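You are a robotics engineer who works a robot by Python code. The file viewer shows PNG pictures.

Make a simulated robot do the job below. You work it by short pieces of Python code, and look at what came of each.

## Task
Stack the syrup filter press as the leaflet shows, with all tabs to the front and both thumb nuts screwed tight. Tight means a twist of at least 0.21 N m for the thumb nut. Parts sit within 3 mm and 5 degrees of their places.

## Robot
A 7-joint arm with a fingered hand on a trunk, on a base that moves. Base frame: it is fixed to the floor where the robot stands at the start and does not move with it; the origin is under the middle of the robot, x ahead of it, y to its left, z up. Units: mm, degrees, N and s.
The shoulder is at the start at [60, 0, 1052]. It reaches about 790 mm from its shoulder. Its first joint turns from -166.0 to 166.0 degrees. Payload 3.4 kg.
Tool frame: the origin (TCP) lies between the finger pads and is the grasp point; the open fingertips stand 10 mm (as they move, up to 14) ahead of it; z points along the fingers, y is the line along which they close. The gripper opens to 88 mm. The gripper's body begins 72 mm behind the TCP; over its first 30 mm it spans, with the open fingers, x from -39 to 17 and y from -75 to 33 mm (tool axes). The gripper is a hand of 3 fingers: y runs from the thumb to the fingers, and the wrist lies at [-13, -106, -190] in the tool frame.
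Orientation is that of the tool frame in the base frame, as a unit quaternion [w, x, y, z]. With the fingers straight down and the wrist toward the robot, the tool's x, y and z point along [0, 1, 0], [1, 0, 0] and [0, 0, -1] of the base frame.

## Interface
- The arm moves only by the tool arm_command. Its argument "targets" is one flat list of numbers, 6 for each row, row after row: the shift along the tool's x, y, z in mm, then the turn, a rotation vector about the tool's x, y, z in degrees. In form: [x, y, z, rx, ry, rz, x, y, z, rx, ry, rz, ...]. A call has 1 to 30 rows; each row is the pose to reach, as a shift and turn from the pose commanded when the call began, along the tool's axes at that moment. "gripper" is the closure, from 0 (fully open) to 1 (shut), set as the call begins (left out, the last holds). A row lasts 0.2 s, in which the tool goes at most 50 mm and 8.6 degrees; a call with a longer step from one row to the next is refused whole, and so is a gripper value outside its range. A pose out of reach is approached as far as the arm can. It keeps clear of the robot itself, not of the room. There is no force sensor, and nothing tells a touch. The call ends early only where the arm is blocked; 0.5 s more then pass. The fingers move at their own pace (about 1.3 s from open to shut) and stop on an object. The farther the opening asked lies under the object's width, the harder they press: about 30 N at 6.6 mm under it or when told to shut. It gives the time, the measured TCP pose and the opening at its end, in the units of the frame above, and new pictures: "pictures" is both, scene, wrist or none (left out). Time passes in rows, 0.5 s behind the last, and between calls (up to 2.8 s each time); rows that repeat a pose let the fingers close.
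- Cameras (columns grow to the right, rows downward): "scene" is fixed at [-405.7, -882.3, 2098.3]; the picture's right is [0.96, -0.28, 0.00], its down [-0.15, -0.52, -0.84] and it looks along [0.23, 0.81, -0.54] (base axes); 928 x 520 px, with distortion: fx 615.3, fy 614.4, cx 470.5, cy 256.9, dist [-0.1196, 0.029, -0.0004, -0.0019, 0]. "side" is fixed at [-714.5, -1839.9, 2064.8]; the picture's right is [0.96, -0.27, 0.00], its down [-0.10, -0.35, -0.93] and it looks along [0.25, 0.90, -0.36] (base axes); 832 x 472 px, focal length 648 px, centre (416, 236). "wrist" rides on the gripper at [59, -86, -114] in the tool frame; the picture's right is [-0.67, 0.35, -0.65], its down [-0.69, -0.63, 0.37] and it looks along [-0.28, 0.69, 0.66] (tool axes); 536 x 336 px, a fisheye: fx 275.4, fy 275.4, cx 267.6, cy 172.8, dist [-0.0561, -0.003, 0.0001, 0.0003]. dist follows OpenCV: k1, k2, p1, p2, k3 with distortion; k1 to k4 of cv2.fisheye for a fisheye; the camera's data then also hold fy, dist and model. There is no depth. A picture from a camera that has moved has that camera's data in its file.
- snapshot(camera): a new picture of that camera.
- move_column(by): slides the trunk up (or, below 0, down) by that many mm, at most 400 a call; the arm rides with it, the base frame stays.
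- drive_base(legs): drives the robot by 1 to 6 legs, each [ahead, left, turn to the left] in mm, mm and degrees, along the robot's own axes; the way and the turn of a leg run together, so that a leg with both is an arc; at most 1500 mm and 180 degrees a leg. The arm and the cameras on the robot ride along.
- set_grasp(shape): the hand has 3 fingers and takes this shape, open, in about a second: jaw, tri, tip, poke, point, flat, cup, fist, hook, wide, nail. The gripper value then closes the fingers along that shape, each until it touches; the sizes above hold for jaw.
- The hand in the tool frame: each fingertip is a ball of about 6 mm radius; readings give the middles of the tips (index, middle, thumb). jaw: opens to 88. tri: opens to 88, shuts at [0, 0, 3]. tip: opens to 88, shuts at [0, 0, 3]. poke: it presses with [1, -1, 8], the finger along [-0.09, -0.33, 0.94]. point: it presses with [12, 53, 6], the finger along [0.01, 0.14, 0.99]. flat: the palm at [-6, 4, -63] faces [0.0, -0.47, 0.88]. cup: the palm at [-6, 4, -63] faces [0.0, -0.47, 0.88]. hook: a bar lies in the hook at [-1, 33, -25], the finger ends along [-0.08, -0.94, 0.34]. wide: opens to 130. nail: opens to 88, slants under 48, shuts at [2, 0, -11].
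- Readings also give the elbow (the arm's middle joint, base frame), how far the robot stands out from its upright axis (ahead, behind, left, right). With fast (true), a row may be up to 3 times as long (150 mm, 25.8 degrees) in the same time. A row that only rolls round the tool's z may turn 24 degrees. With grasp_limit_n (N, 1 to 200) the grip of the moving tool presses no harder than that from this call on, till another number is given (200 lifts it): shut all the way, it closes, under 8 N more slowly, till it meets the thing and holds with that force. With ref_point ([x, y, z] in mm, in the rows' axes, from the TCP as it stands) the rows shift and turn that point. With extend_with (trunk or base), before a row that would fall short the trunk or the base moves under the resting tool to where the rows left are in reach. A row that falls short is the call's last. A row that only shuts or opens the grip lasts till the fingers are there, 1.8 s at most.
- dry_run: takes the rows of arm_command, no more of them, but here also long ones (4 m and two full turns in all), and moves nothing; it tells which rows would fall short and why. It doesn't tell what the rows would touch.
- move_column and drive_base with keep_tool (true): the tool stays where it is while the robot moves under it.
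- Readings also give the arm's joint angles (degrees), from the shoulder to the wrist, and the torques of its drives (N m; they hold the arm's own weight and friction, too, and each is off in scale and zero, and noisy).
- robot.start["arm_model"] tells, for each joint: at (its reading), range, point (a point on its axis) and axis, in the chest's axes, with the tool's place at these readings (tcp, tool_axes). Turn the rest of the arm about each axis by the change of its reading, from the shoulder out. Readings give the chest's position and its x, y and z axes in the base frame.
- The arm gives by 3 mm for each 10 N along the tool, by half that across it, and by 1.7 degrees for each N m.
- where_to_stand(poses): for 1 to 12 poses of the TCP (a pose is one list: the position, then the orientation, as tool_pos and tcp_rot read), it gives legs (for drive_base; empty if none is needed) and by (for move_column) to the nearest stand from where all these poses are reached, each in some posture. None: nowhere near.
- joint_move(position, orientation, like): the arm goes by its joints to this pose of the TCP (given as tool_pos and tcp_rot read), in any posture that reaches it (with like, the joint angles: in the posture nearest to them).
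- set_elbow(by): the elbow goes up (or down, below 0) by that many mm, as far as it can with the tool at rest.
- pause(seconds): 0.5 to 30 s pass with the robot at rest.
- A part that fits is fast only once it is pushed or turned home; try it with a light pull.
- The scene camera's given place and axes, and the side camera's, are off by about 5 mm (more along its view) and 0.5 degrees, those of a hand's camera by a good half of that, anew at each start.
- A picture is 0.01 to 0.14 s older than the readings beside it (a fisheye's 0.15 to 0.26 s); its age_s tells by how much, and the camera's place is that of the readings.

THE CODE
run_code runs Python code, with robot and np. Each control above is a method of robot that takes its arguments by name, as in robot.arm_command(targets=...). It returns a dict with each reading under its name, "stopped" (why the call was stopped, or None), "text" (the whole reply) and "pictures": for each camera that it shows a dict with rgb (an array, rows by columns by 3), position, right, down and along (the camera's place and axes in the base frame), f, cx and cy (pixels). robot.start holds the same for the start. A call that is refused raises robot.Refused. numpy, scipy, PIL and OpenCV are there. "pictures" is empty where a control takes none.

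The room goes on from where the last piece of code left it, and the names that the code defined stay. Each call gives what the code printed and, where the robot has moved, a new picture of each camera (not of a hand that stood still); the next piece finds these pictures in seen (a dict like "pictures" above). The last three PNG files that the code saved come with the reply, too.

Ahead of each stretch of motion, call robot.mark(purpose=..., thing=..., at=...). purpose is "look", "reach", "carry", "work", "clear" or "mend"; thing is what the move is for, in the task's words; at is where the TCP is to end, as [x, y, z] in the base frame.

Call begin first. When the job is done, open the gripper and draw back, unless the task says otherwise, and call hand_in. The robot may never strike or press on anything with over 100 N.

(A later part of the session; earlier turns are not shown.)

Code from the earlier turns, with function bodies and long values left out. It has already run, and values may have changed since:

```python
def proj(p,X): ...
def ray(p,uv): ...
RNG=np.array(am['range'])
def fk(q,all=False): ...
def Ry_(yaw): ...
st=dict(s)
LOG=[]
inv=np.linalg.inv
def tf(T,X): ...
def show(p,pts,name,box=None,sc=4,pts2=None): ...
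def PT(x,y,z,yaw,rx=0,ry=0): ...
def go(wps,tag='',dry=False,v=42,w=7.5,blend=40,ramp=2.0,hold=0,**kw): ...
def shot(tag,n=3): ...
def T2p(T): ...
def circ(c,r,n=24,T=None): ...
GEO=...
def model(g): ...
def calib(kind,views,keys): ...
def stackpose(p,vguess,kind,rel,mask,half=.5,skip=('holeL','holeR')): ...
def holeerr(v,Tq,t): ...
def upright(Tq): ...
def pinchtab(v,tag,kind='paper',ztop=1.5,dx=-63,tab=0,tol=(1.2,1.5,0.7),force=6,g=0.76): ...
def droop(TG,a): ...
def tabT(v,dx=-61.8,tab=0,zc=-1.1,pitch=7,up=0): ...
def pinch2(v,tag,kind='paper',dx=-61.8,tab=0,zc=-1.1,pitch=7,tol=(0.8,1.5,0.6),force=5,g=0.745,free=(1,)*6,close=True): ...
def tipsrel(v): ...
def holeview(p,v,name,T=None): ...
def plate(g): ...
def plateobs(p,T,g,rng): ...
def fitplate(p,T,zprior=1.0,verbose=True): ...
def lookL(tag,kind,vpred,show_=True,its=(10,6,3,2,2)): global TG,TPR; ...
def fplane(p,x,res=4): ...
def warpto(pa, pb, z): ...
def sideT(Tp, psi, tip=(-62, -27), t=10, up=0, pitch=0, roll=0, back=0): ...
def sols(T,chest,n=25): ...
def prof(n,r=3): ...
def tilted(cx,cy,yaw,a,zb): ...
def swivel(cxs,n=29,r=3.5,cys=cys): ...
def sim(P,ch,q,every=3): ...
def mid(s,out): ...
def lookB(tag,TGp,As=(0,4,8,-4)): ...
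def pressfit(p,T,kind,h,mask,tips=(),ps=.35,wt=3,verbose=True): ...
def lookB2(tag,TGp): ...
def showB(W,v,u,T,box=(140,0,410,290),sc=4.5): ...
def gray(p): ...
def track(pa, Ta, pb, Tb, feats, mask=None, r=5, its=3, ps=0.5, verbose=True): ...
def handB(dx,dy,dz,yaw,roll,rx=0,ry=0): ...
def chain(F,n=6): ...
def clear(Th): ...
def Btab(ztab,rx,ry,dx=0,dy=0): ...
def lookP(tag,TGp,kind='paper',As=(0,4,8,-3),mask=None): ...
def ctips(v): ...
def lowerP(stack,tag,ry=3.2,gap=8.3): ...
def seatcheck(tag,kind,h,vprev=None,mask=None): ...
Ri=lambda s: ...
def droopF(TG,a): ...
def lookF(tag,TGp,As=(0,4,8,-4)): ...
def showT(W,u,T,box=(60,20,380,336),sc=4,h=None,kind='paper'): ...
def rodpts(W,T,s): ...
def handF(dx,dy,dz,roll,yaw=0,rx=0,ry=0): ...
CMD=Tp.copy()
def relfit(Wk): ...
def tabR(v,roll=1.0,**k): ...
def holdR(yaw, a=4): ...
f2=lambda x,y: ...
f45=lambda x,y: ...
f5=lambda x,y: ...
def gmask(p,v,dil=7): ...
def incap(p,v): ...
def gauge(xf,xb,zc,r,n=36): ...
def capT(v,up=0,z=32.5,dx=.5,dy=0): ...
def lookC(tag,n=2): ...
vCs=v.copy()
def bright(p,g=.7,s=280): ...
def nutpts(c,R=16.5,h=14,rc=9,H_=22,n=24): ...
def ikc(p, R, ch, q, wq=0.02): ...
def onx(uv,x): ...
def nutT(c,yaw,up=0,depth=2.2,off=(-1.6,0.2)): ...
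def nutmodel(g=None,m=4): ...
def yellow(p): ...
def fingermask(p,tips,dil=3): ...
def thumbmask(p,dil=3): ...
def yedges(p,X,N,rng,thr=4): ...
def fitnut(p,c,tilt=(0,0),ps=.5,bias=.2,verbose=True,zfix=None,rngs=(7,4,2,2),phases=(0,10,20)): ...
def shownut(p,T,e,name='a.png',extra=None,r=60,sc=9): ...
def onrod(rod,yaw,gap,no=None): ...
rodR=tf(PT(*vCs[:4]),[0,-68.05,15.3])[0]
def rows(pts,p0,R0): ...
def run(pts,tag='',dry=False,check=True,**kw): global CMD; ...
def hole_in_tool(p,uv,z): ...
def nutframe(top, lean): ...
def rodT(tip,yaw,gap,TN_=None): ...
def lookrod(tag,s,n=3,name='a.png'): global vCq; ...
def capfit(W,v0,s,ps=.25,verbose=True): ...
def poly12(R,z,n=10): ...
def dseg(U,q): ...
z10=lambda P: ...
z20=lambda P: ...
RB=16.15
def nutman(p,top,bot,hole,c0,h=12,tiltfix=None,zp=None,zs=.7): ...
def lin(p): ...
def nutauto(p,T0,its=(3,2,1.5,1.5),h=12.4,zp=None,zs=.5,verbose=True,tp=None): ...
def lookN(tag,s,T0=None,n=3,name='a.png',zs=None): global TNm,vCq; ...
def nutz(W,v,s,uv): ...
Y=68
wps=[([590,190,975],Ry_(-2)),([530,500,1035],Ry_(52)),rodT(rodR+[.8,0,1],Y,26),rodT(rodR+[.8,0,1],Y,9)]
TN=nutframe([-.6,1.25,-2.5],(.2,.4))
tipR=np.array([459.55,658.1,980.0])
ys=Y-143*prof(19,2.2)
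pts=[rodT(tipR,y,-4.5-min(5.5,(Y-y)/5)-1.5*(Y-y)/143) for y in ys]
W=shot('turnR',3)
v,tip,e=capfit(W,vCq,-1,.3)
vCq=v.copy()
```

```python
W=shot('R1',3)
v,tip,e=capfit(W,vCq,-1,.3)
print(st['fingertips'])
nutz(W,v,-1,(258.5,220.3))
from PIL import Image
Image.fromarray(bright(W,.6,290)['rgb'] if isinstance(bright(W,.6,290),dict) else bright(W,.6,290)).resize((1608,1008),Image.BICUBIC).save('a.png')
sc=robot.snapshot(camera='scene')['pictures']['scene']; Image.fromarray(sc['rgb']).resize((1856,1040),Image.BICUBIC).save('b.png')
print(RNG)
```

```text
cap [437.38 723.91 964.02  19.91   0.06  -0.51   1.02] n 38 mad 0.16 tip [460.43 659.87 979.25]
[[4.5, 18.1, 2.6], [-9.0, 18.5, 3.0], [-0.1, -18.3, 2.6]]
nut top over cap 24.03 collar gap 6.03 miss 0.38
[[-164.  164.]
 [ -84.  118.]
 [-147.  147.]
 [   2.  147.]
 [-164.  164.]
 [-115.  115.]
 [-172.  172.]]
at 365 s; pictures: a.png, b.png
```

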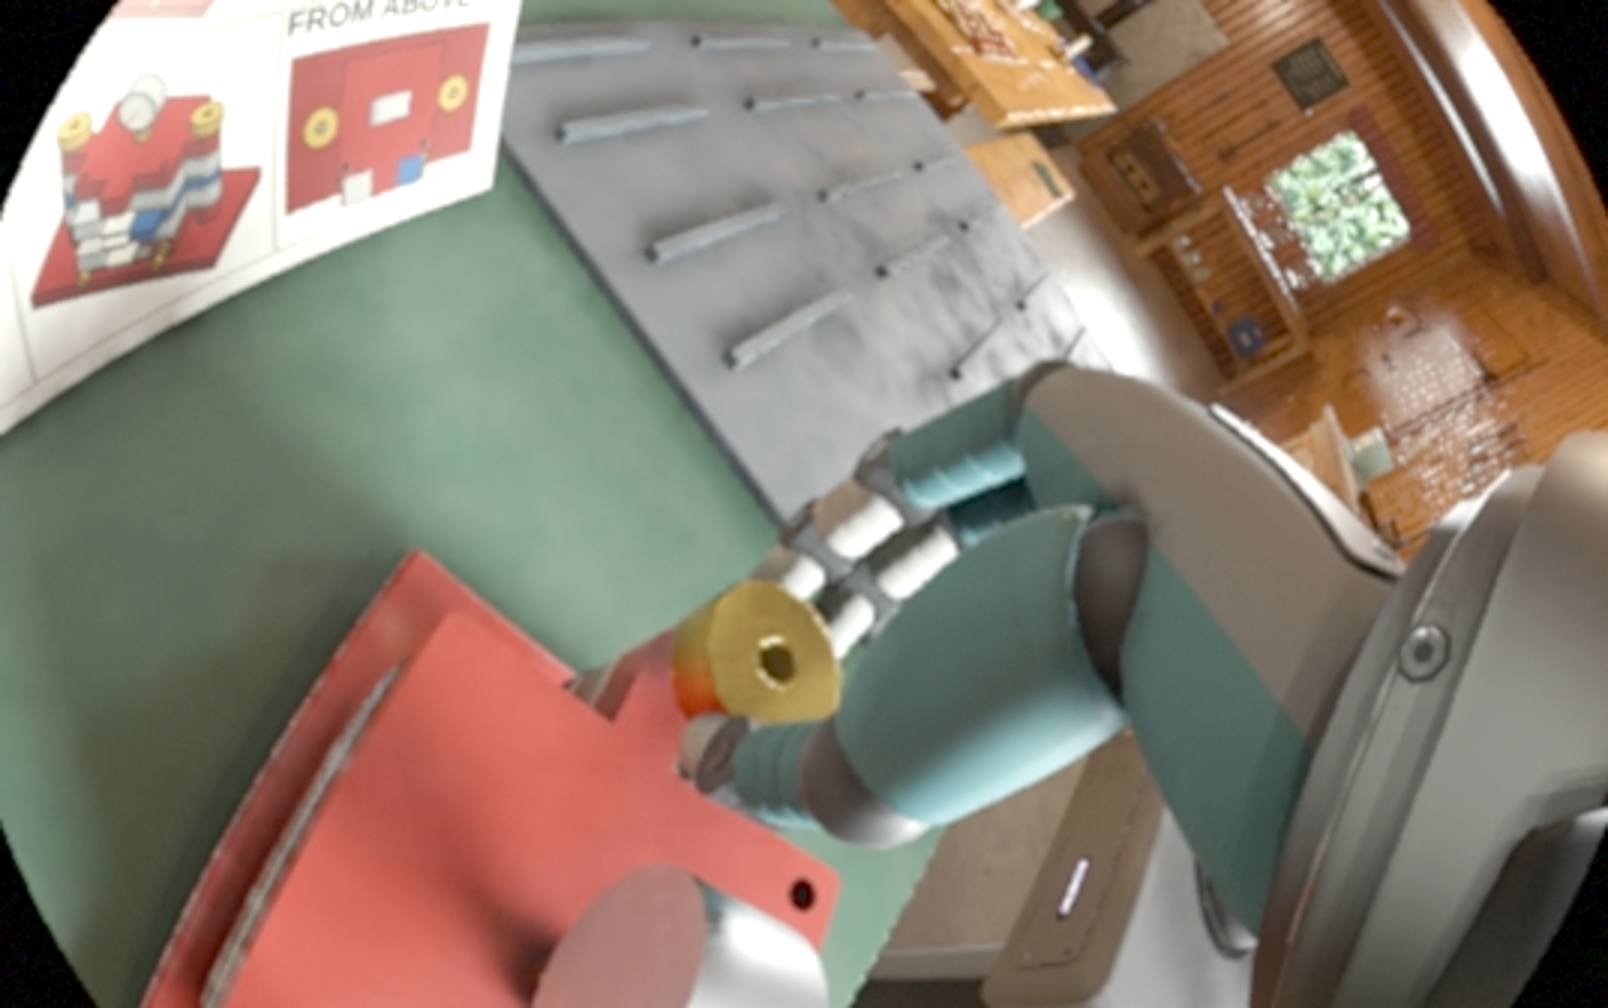

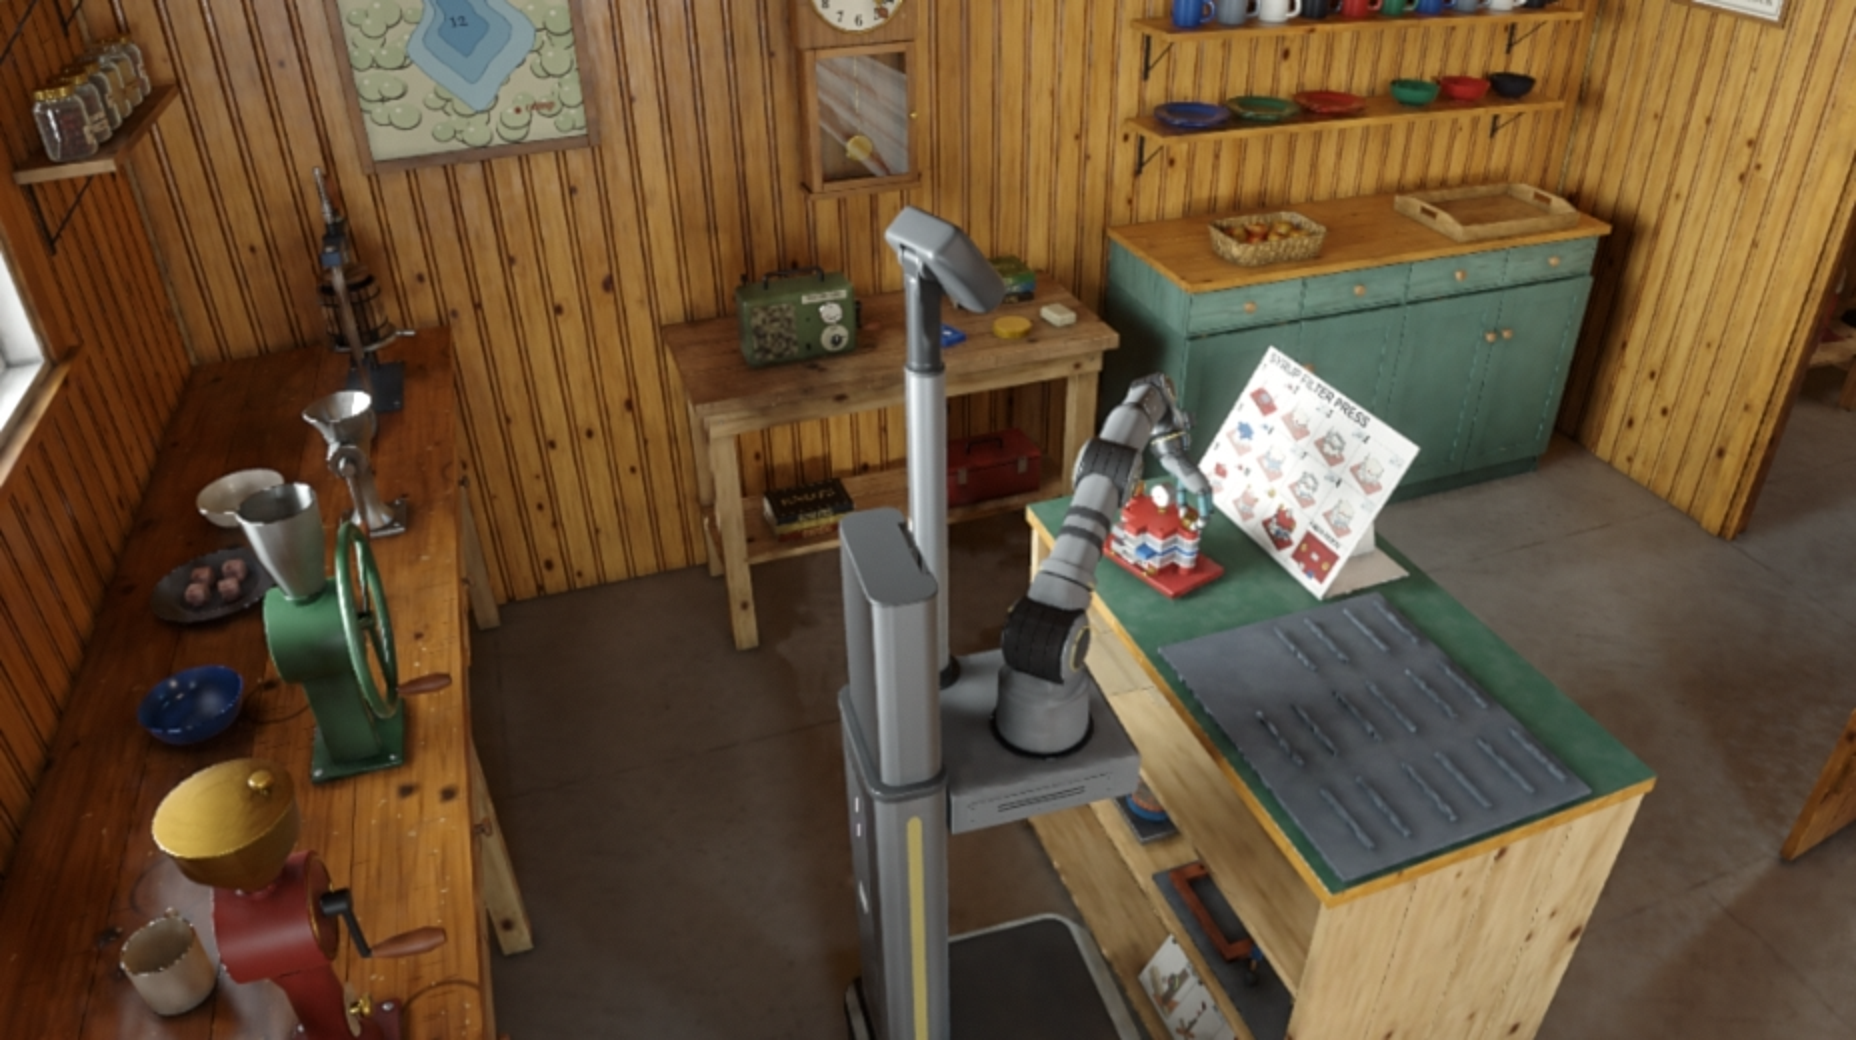

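```python
print({k:v for k,v in st.items() if k not in('text',)})
q=np.array(st['joint angles']); 
chk=[k for k in st if 'chest' in k]; print(chk)
```

```text
{'stopped': None, 'clock': 364.8, 'tool_pos': [458.5, 659.6, 986.6], 'tcp_rot': [0.007, 0.992, 0.128, 0.002], 'grip_width': 25.8, 'shape': 'jaw', 'fingertips': [[4.5, 18.1, 2.6], [-9.0, 18.5, 3.0], [-0.1, -18.3, 2.6]], 'joint angles': [-45.7, 49.3, 10.3, 52.1, -37.2, 103.2, 128.7], 'joint torques': [0.35, -9.61, -0.23, -5.41, -0.74, -0.22, 0.16], 'elbow': [229.4, 509.7, 1198.1], 'trunk travel left (down, up)': [-528.0, 62.0], 'robot x, y, heading': [26.2, 350.4, -0.1], 'stands out': [483.0, 248.0, 472.0, 266.0], 'chest position': [22.0, 351.1, 1054.2], 'chest axes': [[1.0, -0.0007, 0.0007], [0.0007, 1.0, -0.0012], [-0.0007, 0.0012, 1.0]], 'pictures': {'scene': {'position': array([-405.7, -882.3, 2098.3]), 'right': array([ 0.96, -0.28,  0.  ]), 'down': array([-0.15, -0.52, -0.84]), 'along': array([ 0.23,  0.81, -0.54]), 'f': 615.3, 'cx': 470.5, 'cy': 256.9, 'fy': 614.4, 'dist': array([-0.12,  0.03, -0.  , -0.  ,  0.  ]), 'model': 'radial', 'age_s': 0.111, 'rgb': array([[[ 97,  59,  26],
        [ 93,  53,  21],
        [ 90,  49,  19],
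        ...,
        [185, 145,  79],
        [185, 146,  79],
        [187, 151,  82]],

       [[ 88,  45,  13],
        [ 86,  43,  11],
        [ 86,  43,  13],
        ...,
        [183, 143,  77],
        [185, 145,  79],
        [186, 149,  83]],

       [[ 87,  42,  10],
        [ 87,  42,  11],
        [ 88,  43,  13],
        ...,
        [183, 143,  78],
        [190, 149,  86],
        [185, 146,  85]],

       ...,

       [[ 69,  29,   9],
        [ 68,  28,   8],
        [ 64,  26,   6],
        ...,
        [ 99,  83,  69],
        [ 98,  81,  67],
        [ 97,  82,  68]],

       [[ 70,  30,   8],
        [ 67,  28,   7],
        [ 63,  25,   5],
        ...,
        [ 99,  84,  69],
        [ 98,  82,  68],
        [ 98,  82,  68]],

       [[ 70,  30,   7],
        [ 66,  27,   7],
        [ 62,  23,   6],
        ...,
        [ 98,  83,  68],
        [ 98,  84,  68],
        [100,  84,  69]]], shape=(520, 928, 3), dtype=uint8)}, 'wrist': {'position': array([  43. ,  443.1, 1209. ]), 'right': array([ 0.35, -0.67,  0.66]), 'down': array([-0.63, -0.69, -0.37]), 'along': array([ 0.7 , -0.28, -0.66]), 'f': 275.4, 'cx': 267.6, 'cy': 172.8, 'fy': 275.4, 'dist': array([-0.06, -0.  ,  0.  ,  0.  ]), 'model': 'fisheye', 'age_s': 0.175, 'rgb': array([[[2, 1, 0],
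        [0, 0, 0],
        [0, 0, 0],
        ...,
        [2, 1, 2],
        [2, 1, 1],
        [0, 0, 1]],

       [[1, 0, 0],
        [0, 0, 0],
        [0, 0, 0],
        ...,
        [1, 1, 0],
        [0, 0, 0],
        [0, 0, 0]],

       [[0, 0, 0],
        [0, 0, 0],
        [1, 0, 1],
        ...,
        [0, 0, 0],
        [0, 0, 0],
        [0, 0, 0]],

       ...,

       [[0, 0, 0],
        [0, 0, 0],
        [0, 0, 0],
        ...,
        [0, 0, 1],
        [0, 0, 0],
        [1, 0, 0]],

       [[0, 0, 0],
        [0, 0, 0],
        [1, 1, 0],
        ...,
        [0, 0, 1],
        [0, 0, 1],
        [0, 0, 0]],

       [[0, 0, 0],
        [0, 0, 0],
        [0, 0, 0],
        ...,
        [0, 0, 0],
        [1, 1, 2],
        [1, 0, 2]]], shape=(336, 536, 3), dtype=uint8)}, 'side': {'position': array([ -714.5, -1839.9,  2064.8]), 'right': array([ 0.96, -0.27,  0.  ]), 'down': array([-0.1 , -0.35, -0.93]), 'along': array([ 0.25,  0.9 , -0.36]), 'f': 648.4, 'cx': 416.0, 'cy': 236.0, 'age_s': 0.113, 'rgb': array([[[255, 255, 255],
        [134, 134, 128],
        [145, 143, 138],
        ...,
        [174, 129,  60],
        [183, 137,  69],
        [174, 128,  59]],

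       [[ 32,  35,  25],
        [140, 141, 134],
        [155, 154, 148],
        ...,
        [175, 128,  62],
        [183, 138,  70],
        [171, 125,  57]],

       [[187, 195, 182],
        [158, 163, 154],
        [145, 146, 140],
        ...,
        [176, 130,  64],
        [182, 136,  69],
        [170, 124,  55]],

       ...,

       [[115,  74,  37],
        [114,  74,  37],
        [114,  73,  35],
        ...,
        [ 89,  76,  67],
        [ 92,  80,  71],
        [ 91,  79,  70]],

       [[114,  73,  36],
        [114,  73,  36],
        [116,  75,  38],
        ...,
        [ 89,  77,  68],
        [ 89,  78,  69],
        [ 88,  77,  69]],

       [[115,  75,  37],
        [115,  74,  37],
        [117,  75,  38],
        ...,
        [ 85,  72,  64],
        [ 87,  74,  67],
        [ 88,  77,  68]]], shape=(472, 832, 3), dtype=uint8)}}, 'arm_model': {'at': [-90.03, 5.59, 5.87, 95.0, -37.5, 85.14, 101.11], 'range': [[-164.0, 164.0], [-84.0, 118.0], [-147.0, 147.0], [2.0, 147.0], [-164.0, 164.0], [-115.0, 115.0], [-172.0, 172.0]], 'point': [[60.8, -1.0, -153.2], [61.0, -1.2, 0.3], [61.0, 6.4, 78.1], [57.7, 57.8, 256.2], [47.2, 161.3, 271.8], [25.6, 367.8, 233.3], [67.6, 367.9, 177.4]], 'axis': [[-0.0009, 0.0011, -1.0], [-1.0, -0.0005, 0.0009], [0.0009, 0.0962, 0.9954], [-0.9947, -0.1022, 0.0108], [-0.1025, 0.9779, -0.182], [-0.7842, -0.192, -0.5901], [0.6011, 0.0008, -0.7992]], 'slides': [False, False, False, False, False, False, False], 'tcp': [131.3, 380.7, 43.4], 'tool_axes': [[0.0001, 1.0, 0.0011], [1.0, -0.0001, -0.0009], [-0.0009, 0.0011, -1.0]]}, "joints allow a turn about the tool's z of": [10.0, -230.0]}
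['chest position', 'chest axes']
at 365 s; pictures: none, as the robot has not moved
```

```python
ch=np.array(st['chest position']); q=np.array(st['joint angles'])
print(fk(q)[:3,3]+ch, st['tool_pos'])
def sweep(p,ch,q,y0,y1,step=10,show_=False):
    out=[]
    for y in np.arange(y0,y1+(.1 if y1>y0 else -.1),step if y1>y0 else -step):
        q,e=ikc(np.array(p),Ry_(y),ch,q); m=np.min(np.minimum(q-RNG[:,0],RNG[:,1]-q)); out.append((y,q,e,m))
        if show_: print(y,q.round(),round(e,1),round(m))
    return out
pR=np.array([459.5,658.5,984]); pL=np.array([413,786.5,984])
for yb in(350,450,520,600,700):
  for dz in(0,60):
    c=ch+[0,yb-350,dz]; res=[]
    for p in(pR,pL):
        qq=q.copy()
        o=sweep(pR,c,qq,-75,25,20); qq=o[-1][1]; qq,_=ikc(p,Ry_(25),c,qq); qq,_=ikc(p,Ry_(25),c,qq)
        lo=[o_[0] for o_ in sweep(p,c,qq,25,-185) if o_[2]<.6 and o_[3]>6]; hi=[o_[0] for o_ in sweep(p,c,qq,25,245) if o_[2]<.6 and o_[3]>6]
        res.append((min(lo) if lo else None,max(hi) if hi else None))
    print(yb,dz,res)
```

```text
[459.46 659.09 985.19] [458.5, 659.6, 986.6]
350 0 [(np.float64(-75.0), np.float64(155.0)), (np.float64(-45.0), np.float64(135.0))]
350 60 [(np.float64(-95.0), np.float64(165.0)), (np.float64(-45.0), np.float64(135.0))]
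450 0 [(np.float64(-115.0), np.float64(165.0)), (np.float64(-85.0), np.float64(165.0))]
450 60 [(np.float64(-125.0), np.float64(175.0)), (np.float64(-95.0), np.float64(175.0))]
520 0 [(np.float64(-135.0), np.float64(175.0)), (np.float64(-105.0), np.float64(185.0))]
520 60 [(np.float64(-125.0), np.float64(175.0)), (np.float64(-105.0), np.float64(175.0))]
600 0 [(np.float64(-155.0), np.float64(155.0)), (np.float64(-145.0), np.float64(165.0))]
600 60 [(np.float64(-155.0), np.float64(175.0)), (np.float64(-125.0), np.float64(205.0))]
700 0 [(np.float64(-175.0), np.float64(145.0)), (np.float64(-155.0), np.float64(175.0))]
700 60 [(np.float64(-185.0), np.float64(155.0)), (None, np.float64(155.0))]
at 365 s; pictures: none, as the robot has not moved
```

```python
print(sorted(set((round(l[1]['robot x, y, heading'][0]),round(l[1]['robot x, y, heading'][1]/10)*10) for l in LOG if 'robot x, y, heading' in l[1]),key=lambda a:a[1]))
for uv in[(1330/2,893/2),(1028/2,510/2),(1657/2,780/2)]:
    d=ray(sc,np.array(uv))[0]; c=sc['position']; print((c+d*(862-c[2])/d[2]).round())
print(robot.start['stands out'])
sd=robot.snapshot(camera='side')['pictures']['side']; Image.fromarray(sd['rgb']).resize((1664,944),Image.BICUBIC).save('a.png')
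for yb in (550,):
    c=ch+[0,yb-350,0]; qq,_=ikc(pR,Ry_(-75),c,q); print(qq.round()); o=sweep(pR,c,qq,-75,75,30,True); o=sweep(pR,c,o[-1][1],75,-150,15,True)
print([ (l[0],l[1]['robot x, y, heading'],l[1]['trunk travel left (down, up)']) for l in LOG[-14:]])
```

```text
[(17, 220), (26, 350), (-73, 380), (22, 380)]
[353. -43. 862.]
[283. 915. 862.]
[917. -14. 862.]
[245.0, 245.0, 460.0, 236.0]
[-30.  17.   2. 102. -37.  77. 121.]
-75.0 [-30.  17.   2. 102. -37.  77. 121.] 0.0 38
-45.0 [-29.   6.   2. 117. -45.  57. 101.] 0.0 30
-15.0 [-27.  -3.  -3. 127. -43.  34.  71.] 0.0 20
15.0 [-40.  -6. -25. 129.  -7.  20.   5.] 0.0 18
45.0 [-36.  -0. -31. 123.  43.  35. -71.] 0.0 24
75.0 [ -27.   11.  -29.  111.   49.   60. -102.] 0.0 36
75.0 [ -27.   11.  -29.  111.   49.   60. -102.] 0.0 36
60.0 [-30.   5. -29. 118.  48.  47. -89.] 0.0 29
45.0 [-31.  -0. -27. 123.  43.  35. -71.] 0.0 24
30.0 [-30.  -4. -21. 127.  28.  24. -43.] 0.0 20
15.0 [-22.  -6.  -8. 129.  -1.  19.  -0.] 0.0 18
0.0 [-17.  -5.   2. 129. -29.  24.  43.] 0.0 18
-15.0 [-18.  -3.   6. 127. -43.  34.  71.] 0.0 20
-30.0 [-20.   1.   8. 122. -46.  46.  88.] 0.0 25
-45.0 [-23.   6.   9. 117. -45.  57. 101.] 0.0 30
-60.0 [-24.  11.   8. 110. -42.  68. 112.] 0.0 37
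-75.0 [-26.  17.   7. 102. -38.  77. 122.] 0.0 38
-90.0 [-26.  22.   5.  95. -33.  86. 131.] 0.0 29
-105.0 [-27.  27.   3.  87. -27.  93. 139.] 0.0 22
-120.0 [-26.  32.  -0.  80. -20. 100. 148.] 0.0 15
-135.0 [-26.  35.  -4.  74. -12. 105. 158.] 0.0 10
-150.0 [-26.  38.  -9.  70.  -2. 108. 167.] 0.0 5
[('liftN1', [26.2, 350.5, -0.1], [-528.0, 62.0]), ('toRodL', [26.2, 350.4, -0.1], [-528.0, 62.0]), ('overL', [26.2, 350.5, -0.1], [-528.0, 62.0]), ('onL', [26.2, 350.5, -0.1], [-528.0, 62.0]), ('startL', [26.2, 350.4, -0.1], [-528.0, 62.0]), ('turnL', [26.2, 350.4, -0.1], [-528.0, 62.0]), ('relL', [26.2, 350.5, -0.1], [-528.0, 62.0]), ('preN2', [26.2, 350.4, -0.1], [-528.0, 62.0]), ('atN2', [26.2, 350.5, -0.1], [-528.0, 62.0]), ('gripN2', [26.2, 350.5, -0.1], [-528.0, 62.0]), ('liftN2', [26.2, 350.5, -0.1], [-528.0, 62.0]), ('toRodR', [26.2, 350.5, -0.1], [-528.0, 62.0]), ('onR', [26.2, 350.5, -0.1], [-528.0, 62.0]), ('turnR', [26.2, 350.4, -0.1], [-528.0, 62.0])]
at 365 s; pictures: a.png
```

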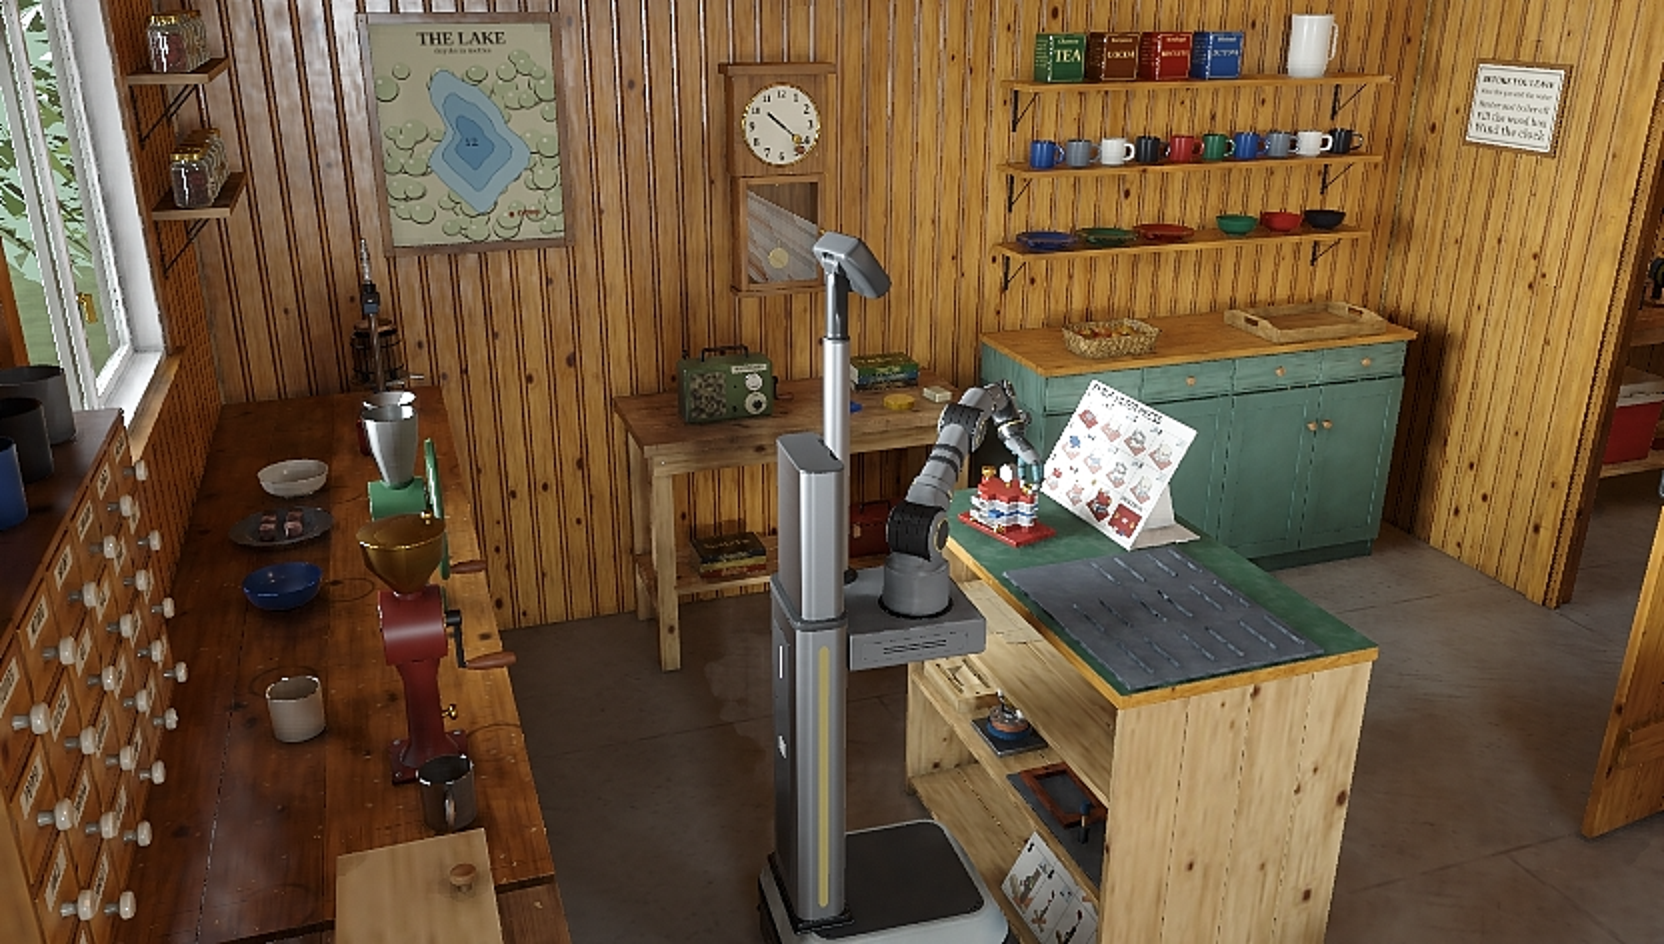

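```python
OFF=np.array([-.5,.8,0])
def tcp_at(c,yaw): return np.array(c,float)-Ry_(yaw)@OFF
def back(c,y1,tag,g=.46,w=15,hold=1,dry=False):
    # open and swing back round the nut; c = nut axis xy and TCP z
    y0=YAW; p=tcp_at(c,y1); n=int(np.ceil(abs(y1-y0)/w+2)); 
    pts=[(p,Ry_(y0))]*hold+[(p,Ry_(y0+(y1-y0)*u)) for u in prof(n,3)]
    return run(pts,tag,dry,gripper=g)
YAW=-75
cR=np.array([459.8,658.8,986.8])
robot.mark(purpose='work',thing='thumb nut',at=[float(x) for x in cR])
r=back(cR,70,'backR1'); YAW=70
W=shot('bR1',3); v,tip,e=capfit(W,vCq,-1,.3); print(st['fingertips'])
show(bright(W,.6,290),proj(W,circ([0,-68.05,24],4.3,12,PT(*v))),'a.png',(180,150,340,290),7,e)
```

```text
backR1 | t 368.3 cmd [459.06 658.22 986.8 ] [70.  0.  0.] dev [-0.5 -0.   0.2 -0.2 -0.2  0.1] w 46.5 q [17.9, 31.2, 61.0, 99.1, -9.0, 33.5, -32.5] tq [-0.01, -6.27, 4.0, -4.72, 0.24, -0.33, 0.07] 
cap [436.51 721.9  965.04  19.91   0.06   0.32   0.82] n 144 mad 0.16 tip [459.77 657.93 980.27]
[[5.4, 29.6, 3.4], [-9.3, 29.4, 3.0], [0.1, -30.6, 2.8]]
at 368 s; pictures: scene, wrist, side, a.png
```

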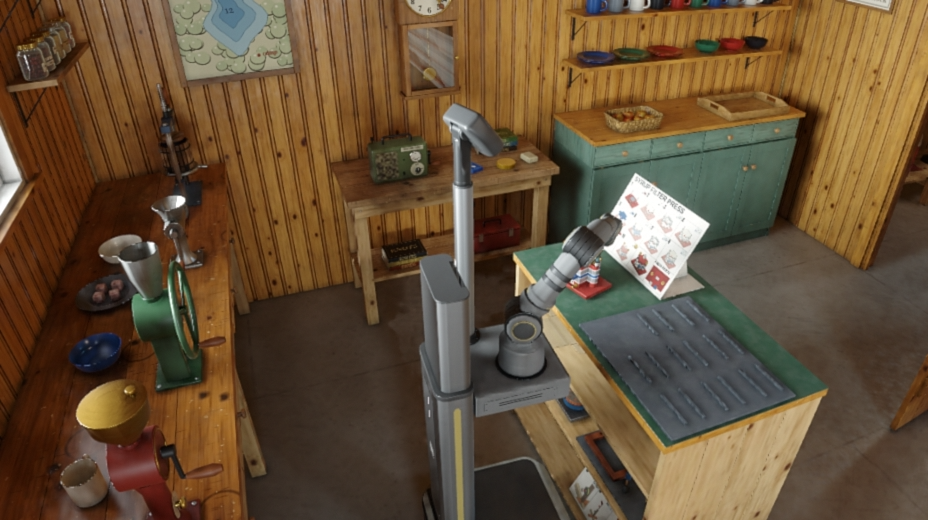

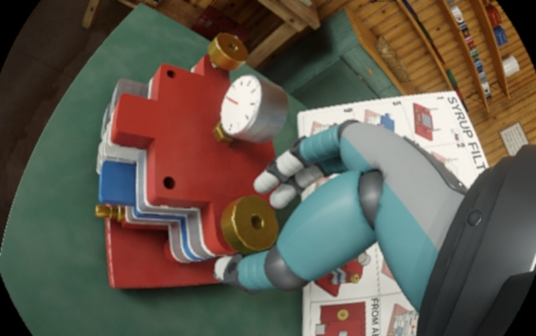

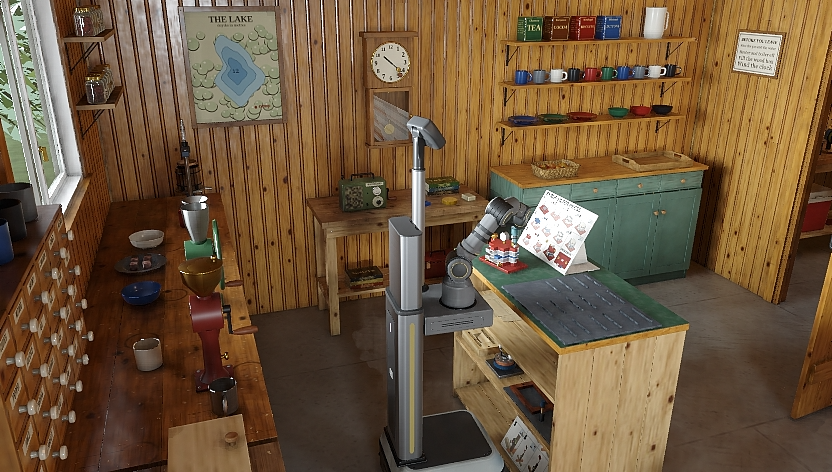

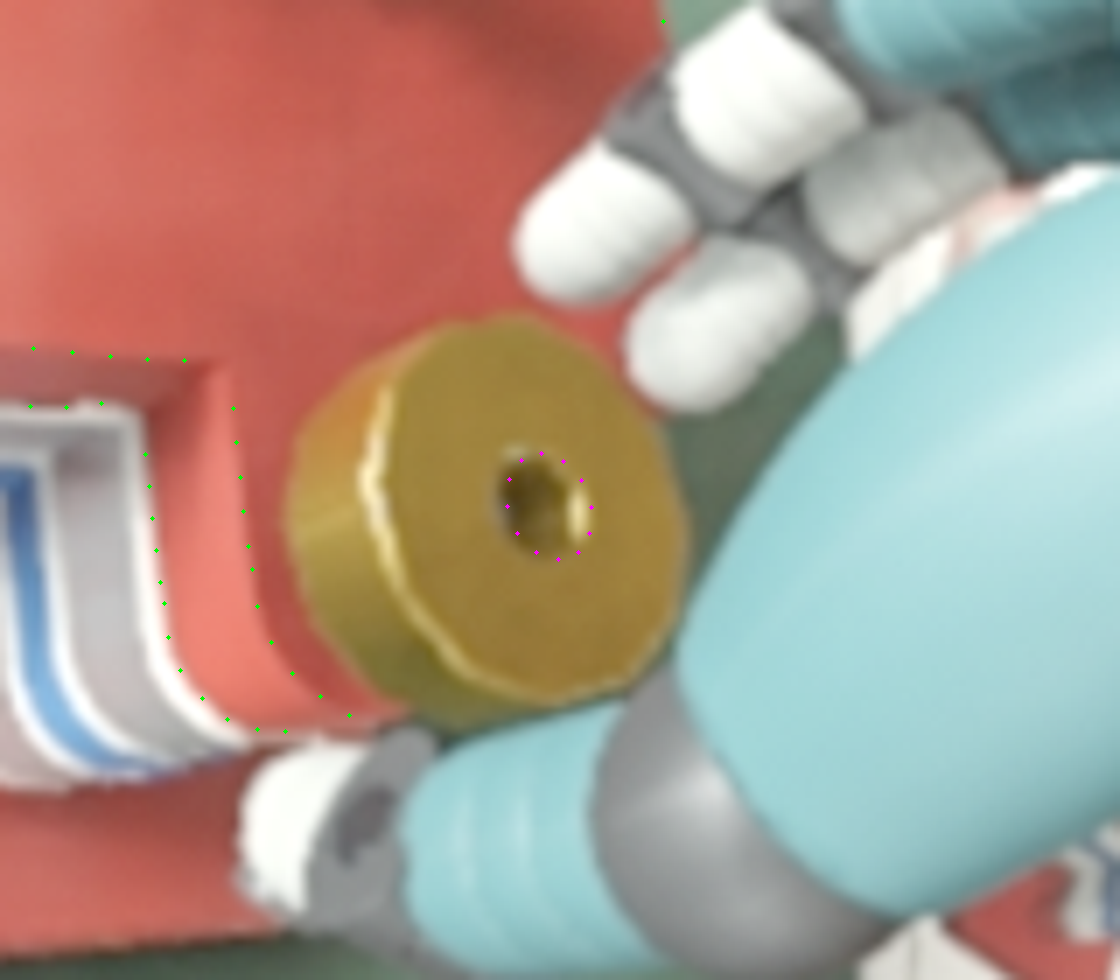

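```python
def meas(W,s,h0,v=None,name='a.png',ps=.3):
    global vCq
    if v is None: v,tip,e=capfit(W,vCq,s,ps)
    best=None; Tc=PT(*v)
    for ph in(0,10,20):
        T0_=Tc@PT(0,s*68.05,h0,ph)
        T_,e2=nutauto(W,T0_,its=(3,2,1.5,1.5),verbose=False,tp=.3,zp=T0_[2,3],zs=.5); x=np.mean(np.minimum([min(abs(dseg(proj(W,tf(T_,poly12(RB+.1,z))),q)) for z in(-.35,-12.1)) for q in e2],.6))-.01*len(e2)
        if best is None or x<best[0]: best=(x,T_,e2)
    _,T_,e2=best; uv=proj(W,T_[:3,3][None])[0]; h=nutz(W,v,s,uv); top=tf(Tc,[0,s*68.05,h])[0]
    print('uv',uv.round(2),'phase',round(T2p(T_)[3]%30,1),'top',top.round(2),'in tool',tf(inv(W['T']),top)[0].round(2))
    if name: show(bright(W,.6,290),proj(W,tf(T_,np.r_[nutmodel(dict(R=RB),2)[0]-[0,0,.4],circ([0,0,0],4.3,12)])),name,(180,150,340,290),5,e2)
    return h,top,v
h,top,v=meas(W,-1,23.6,v,'b.png'); print(st['elbow'])
def turn(c,y1,dz,tag,g=.75,lim=12,w=8.2,hold=2,dry=False,r=2.5):
    y0=YAW; n=int(np.ceil(abs(y1-y0)/w+r-1)); c=np.array(c,float)
    U=prof(n,r)
    while max(np.diff(np.r_[0,U]))*abs(y1-y0)>8.5: n+=1; U=prof(n,r)
    pts=[(tcp_at(c,y0),Ry_(y0))]*hold+[(tcp_at(c+[0,0,dz*u],y0+(y1-y0)*u),Ry_(y0+(y1-y0)*u)) for u in U]
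    return run(pts,tag,dry,gripper=g,grasp_limit_n=lim)
turn([459.7,658.4,986.2],-80,-.8,'t',dry=True);
```

```text
nut top over cap 22.97 collar gap 4.97 miss 0.42
uv [256.63 221.6 ] phase 13.7 top [459.82 657.94 987.94] in tool [-0.81 -0.01 -1.14]
[233.1, 331.1, 1269.3]
DRY 22 every row is in reach
fingertips at the last pose, as now bent (base frame): [[470.0, 631.0, 982.0], [456.0, 629.0, 982.0], [455.0, 689.0, 982.0]]
at 368 s; pictures: scene, wrist, side, b.png
```

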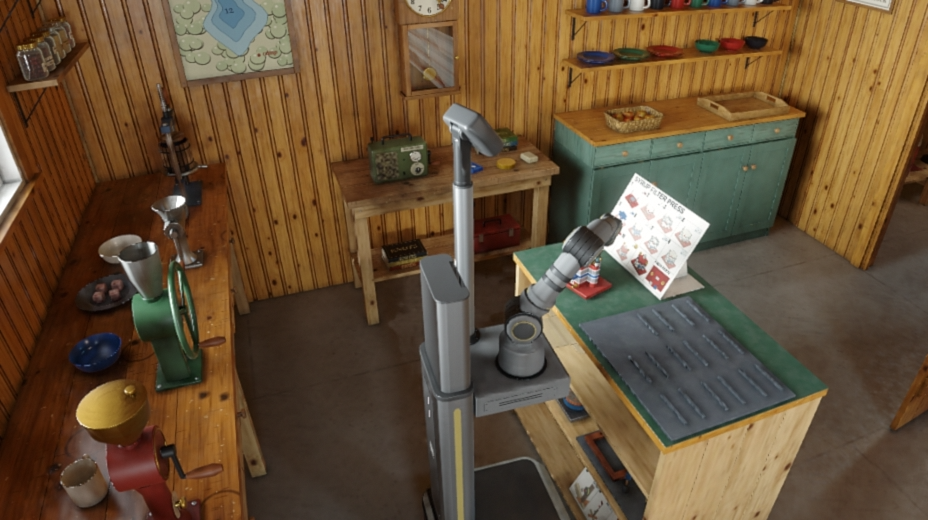

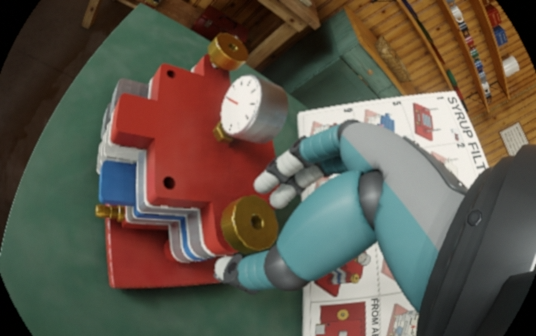

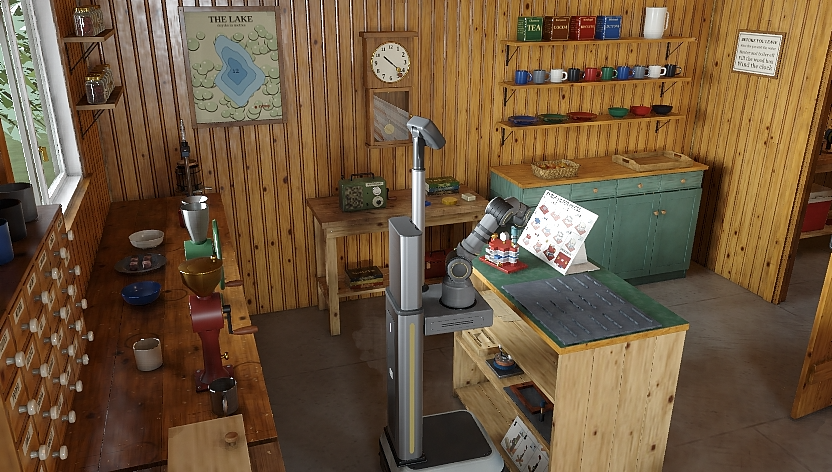

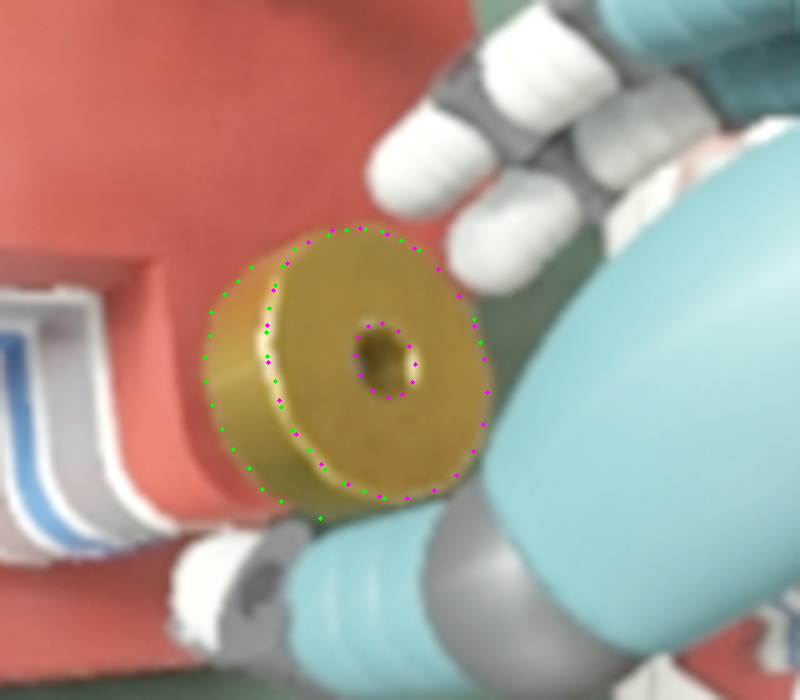

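```python
r=turn([459.7,658.3,985.4],-80,-.8,'turnR2',hold=3); YAW=-80
print(st['fingertips'])
W=shot('tR2',3); h,top,v=meas(W,-1,22.3,None,'b.png')
```

```text
turnR2 | t 373.2 cmd [460.05 659.17 984.6 ] [-80.   0.   0.] dev [-0.2 -0.6 -0.5 -0.3 -0.5  0.1] w 26.8 q [-47.8, 51.4, 5.4, 48.0, -32.6, 105.5, 130.2] tq [0.9, -9.96, -1.3, -5.46, -1.05, -0.01, 0.2] 
[[4.7, 18.7, 2.9], [-9.1, 18.2, 2.2], [-0.7, -18.2, 2.0]]
cap [438.48 723.75 965.26  19.13   0.02  -0.07   1.16] n 75 mad 0.15 tip [460.77 659.45 980.54]
nut top over cap 23.98 collar gap 5.98 miss 0.46
uv [259.21 219.95] phase 18.9 top [460.76 659.44 989.22] in tool [ 0.74 -0.14 -4.62]
at 373 s; pictures: scene, wrist, side, b.png
```

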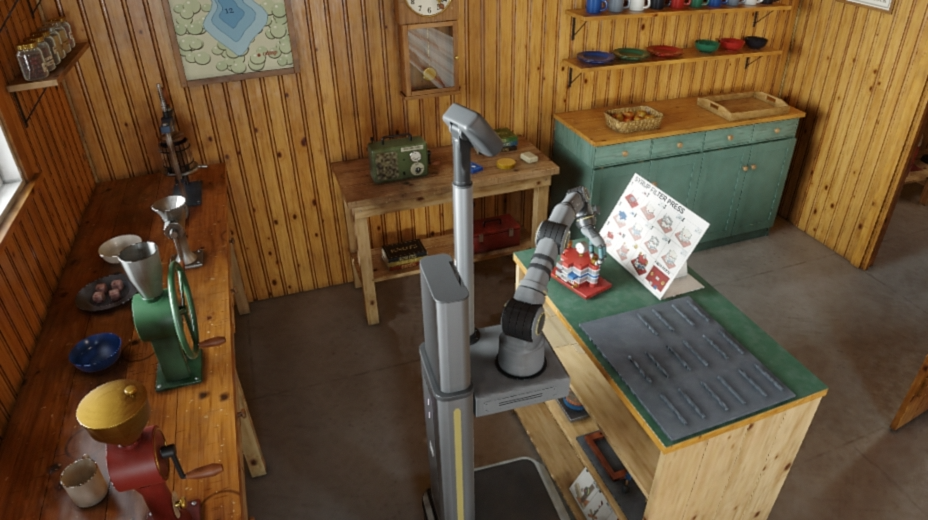

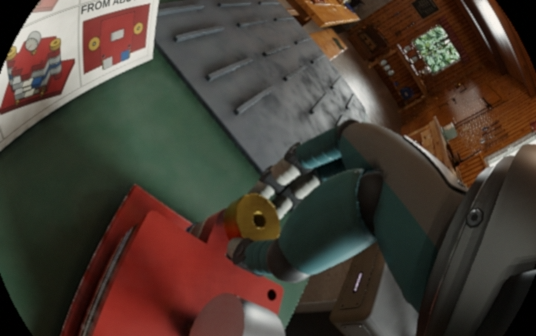

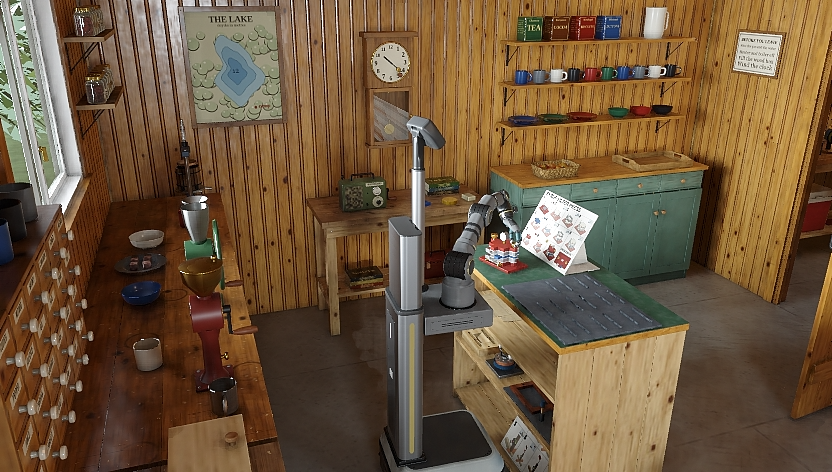

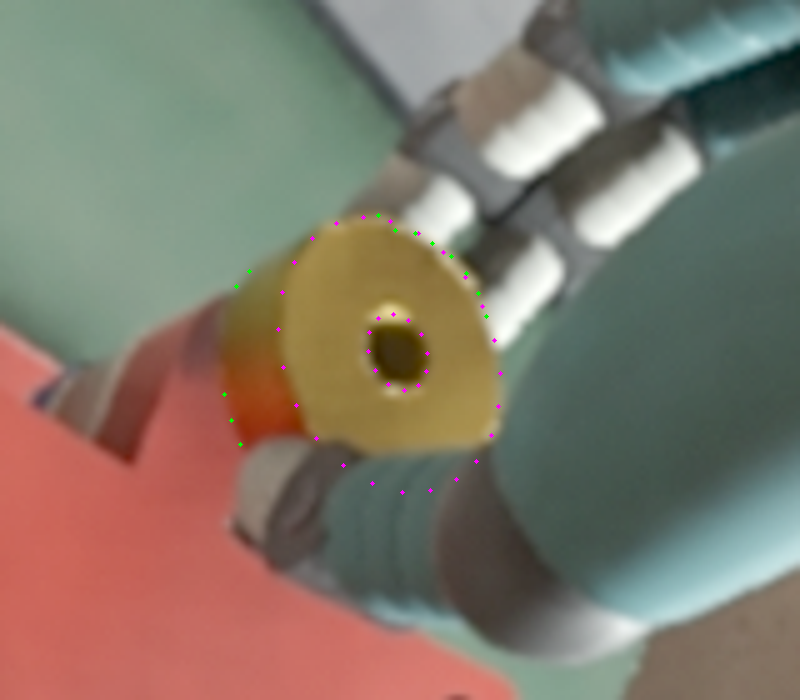

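```python
r=back([459.7,658.3,985.0],70,'backR2'); YAW=70
W=shot('bR2',3); h,top,v=meas(W,-1,22.6,None,'b.png')
```

```text
backR2 | t 376.4 cmd [458.96 657.72 985.  ] [70.  0.  0.] dev [ 0.8 -0.9  0.3  0.1 -0.1  0.2] w 47.1 q [16.8, 30.5, 58.9, 99.1, -5.9, 33.3, -35.2] tq [-0.08, -6.33, 3.63, -4.89, 0.25, -0.35, 0.07] 
cap [435.6  722.98 965.3   19.86  -0.05   0.18   0.86] n 139 mad 0.14 tip [458.75 659.   980.66]
nut top over cap 22.71 collar gap 4.71 miss 0.31
uv [257.91 217.75] phase 20.6 top [458.77 659.01 988.06] in tool [ 0.62  1.15 -3.06]
at 376 s; pictures: scene, wrist, side, b.png
```

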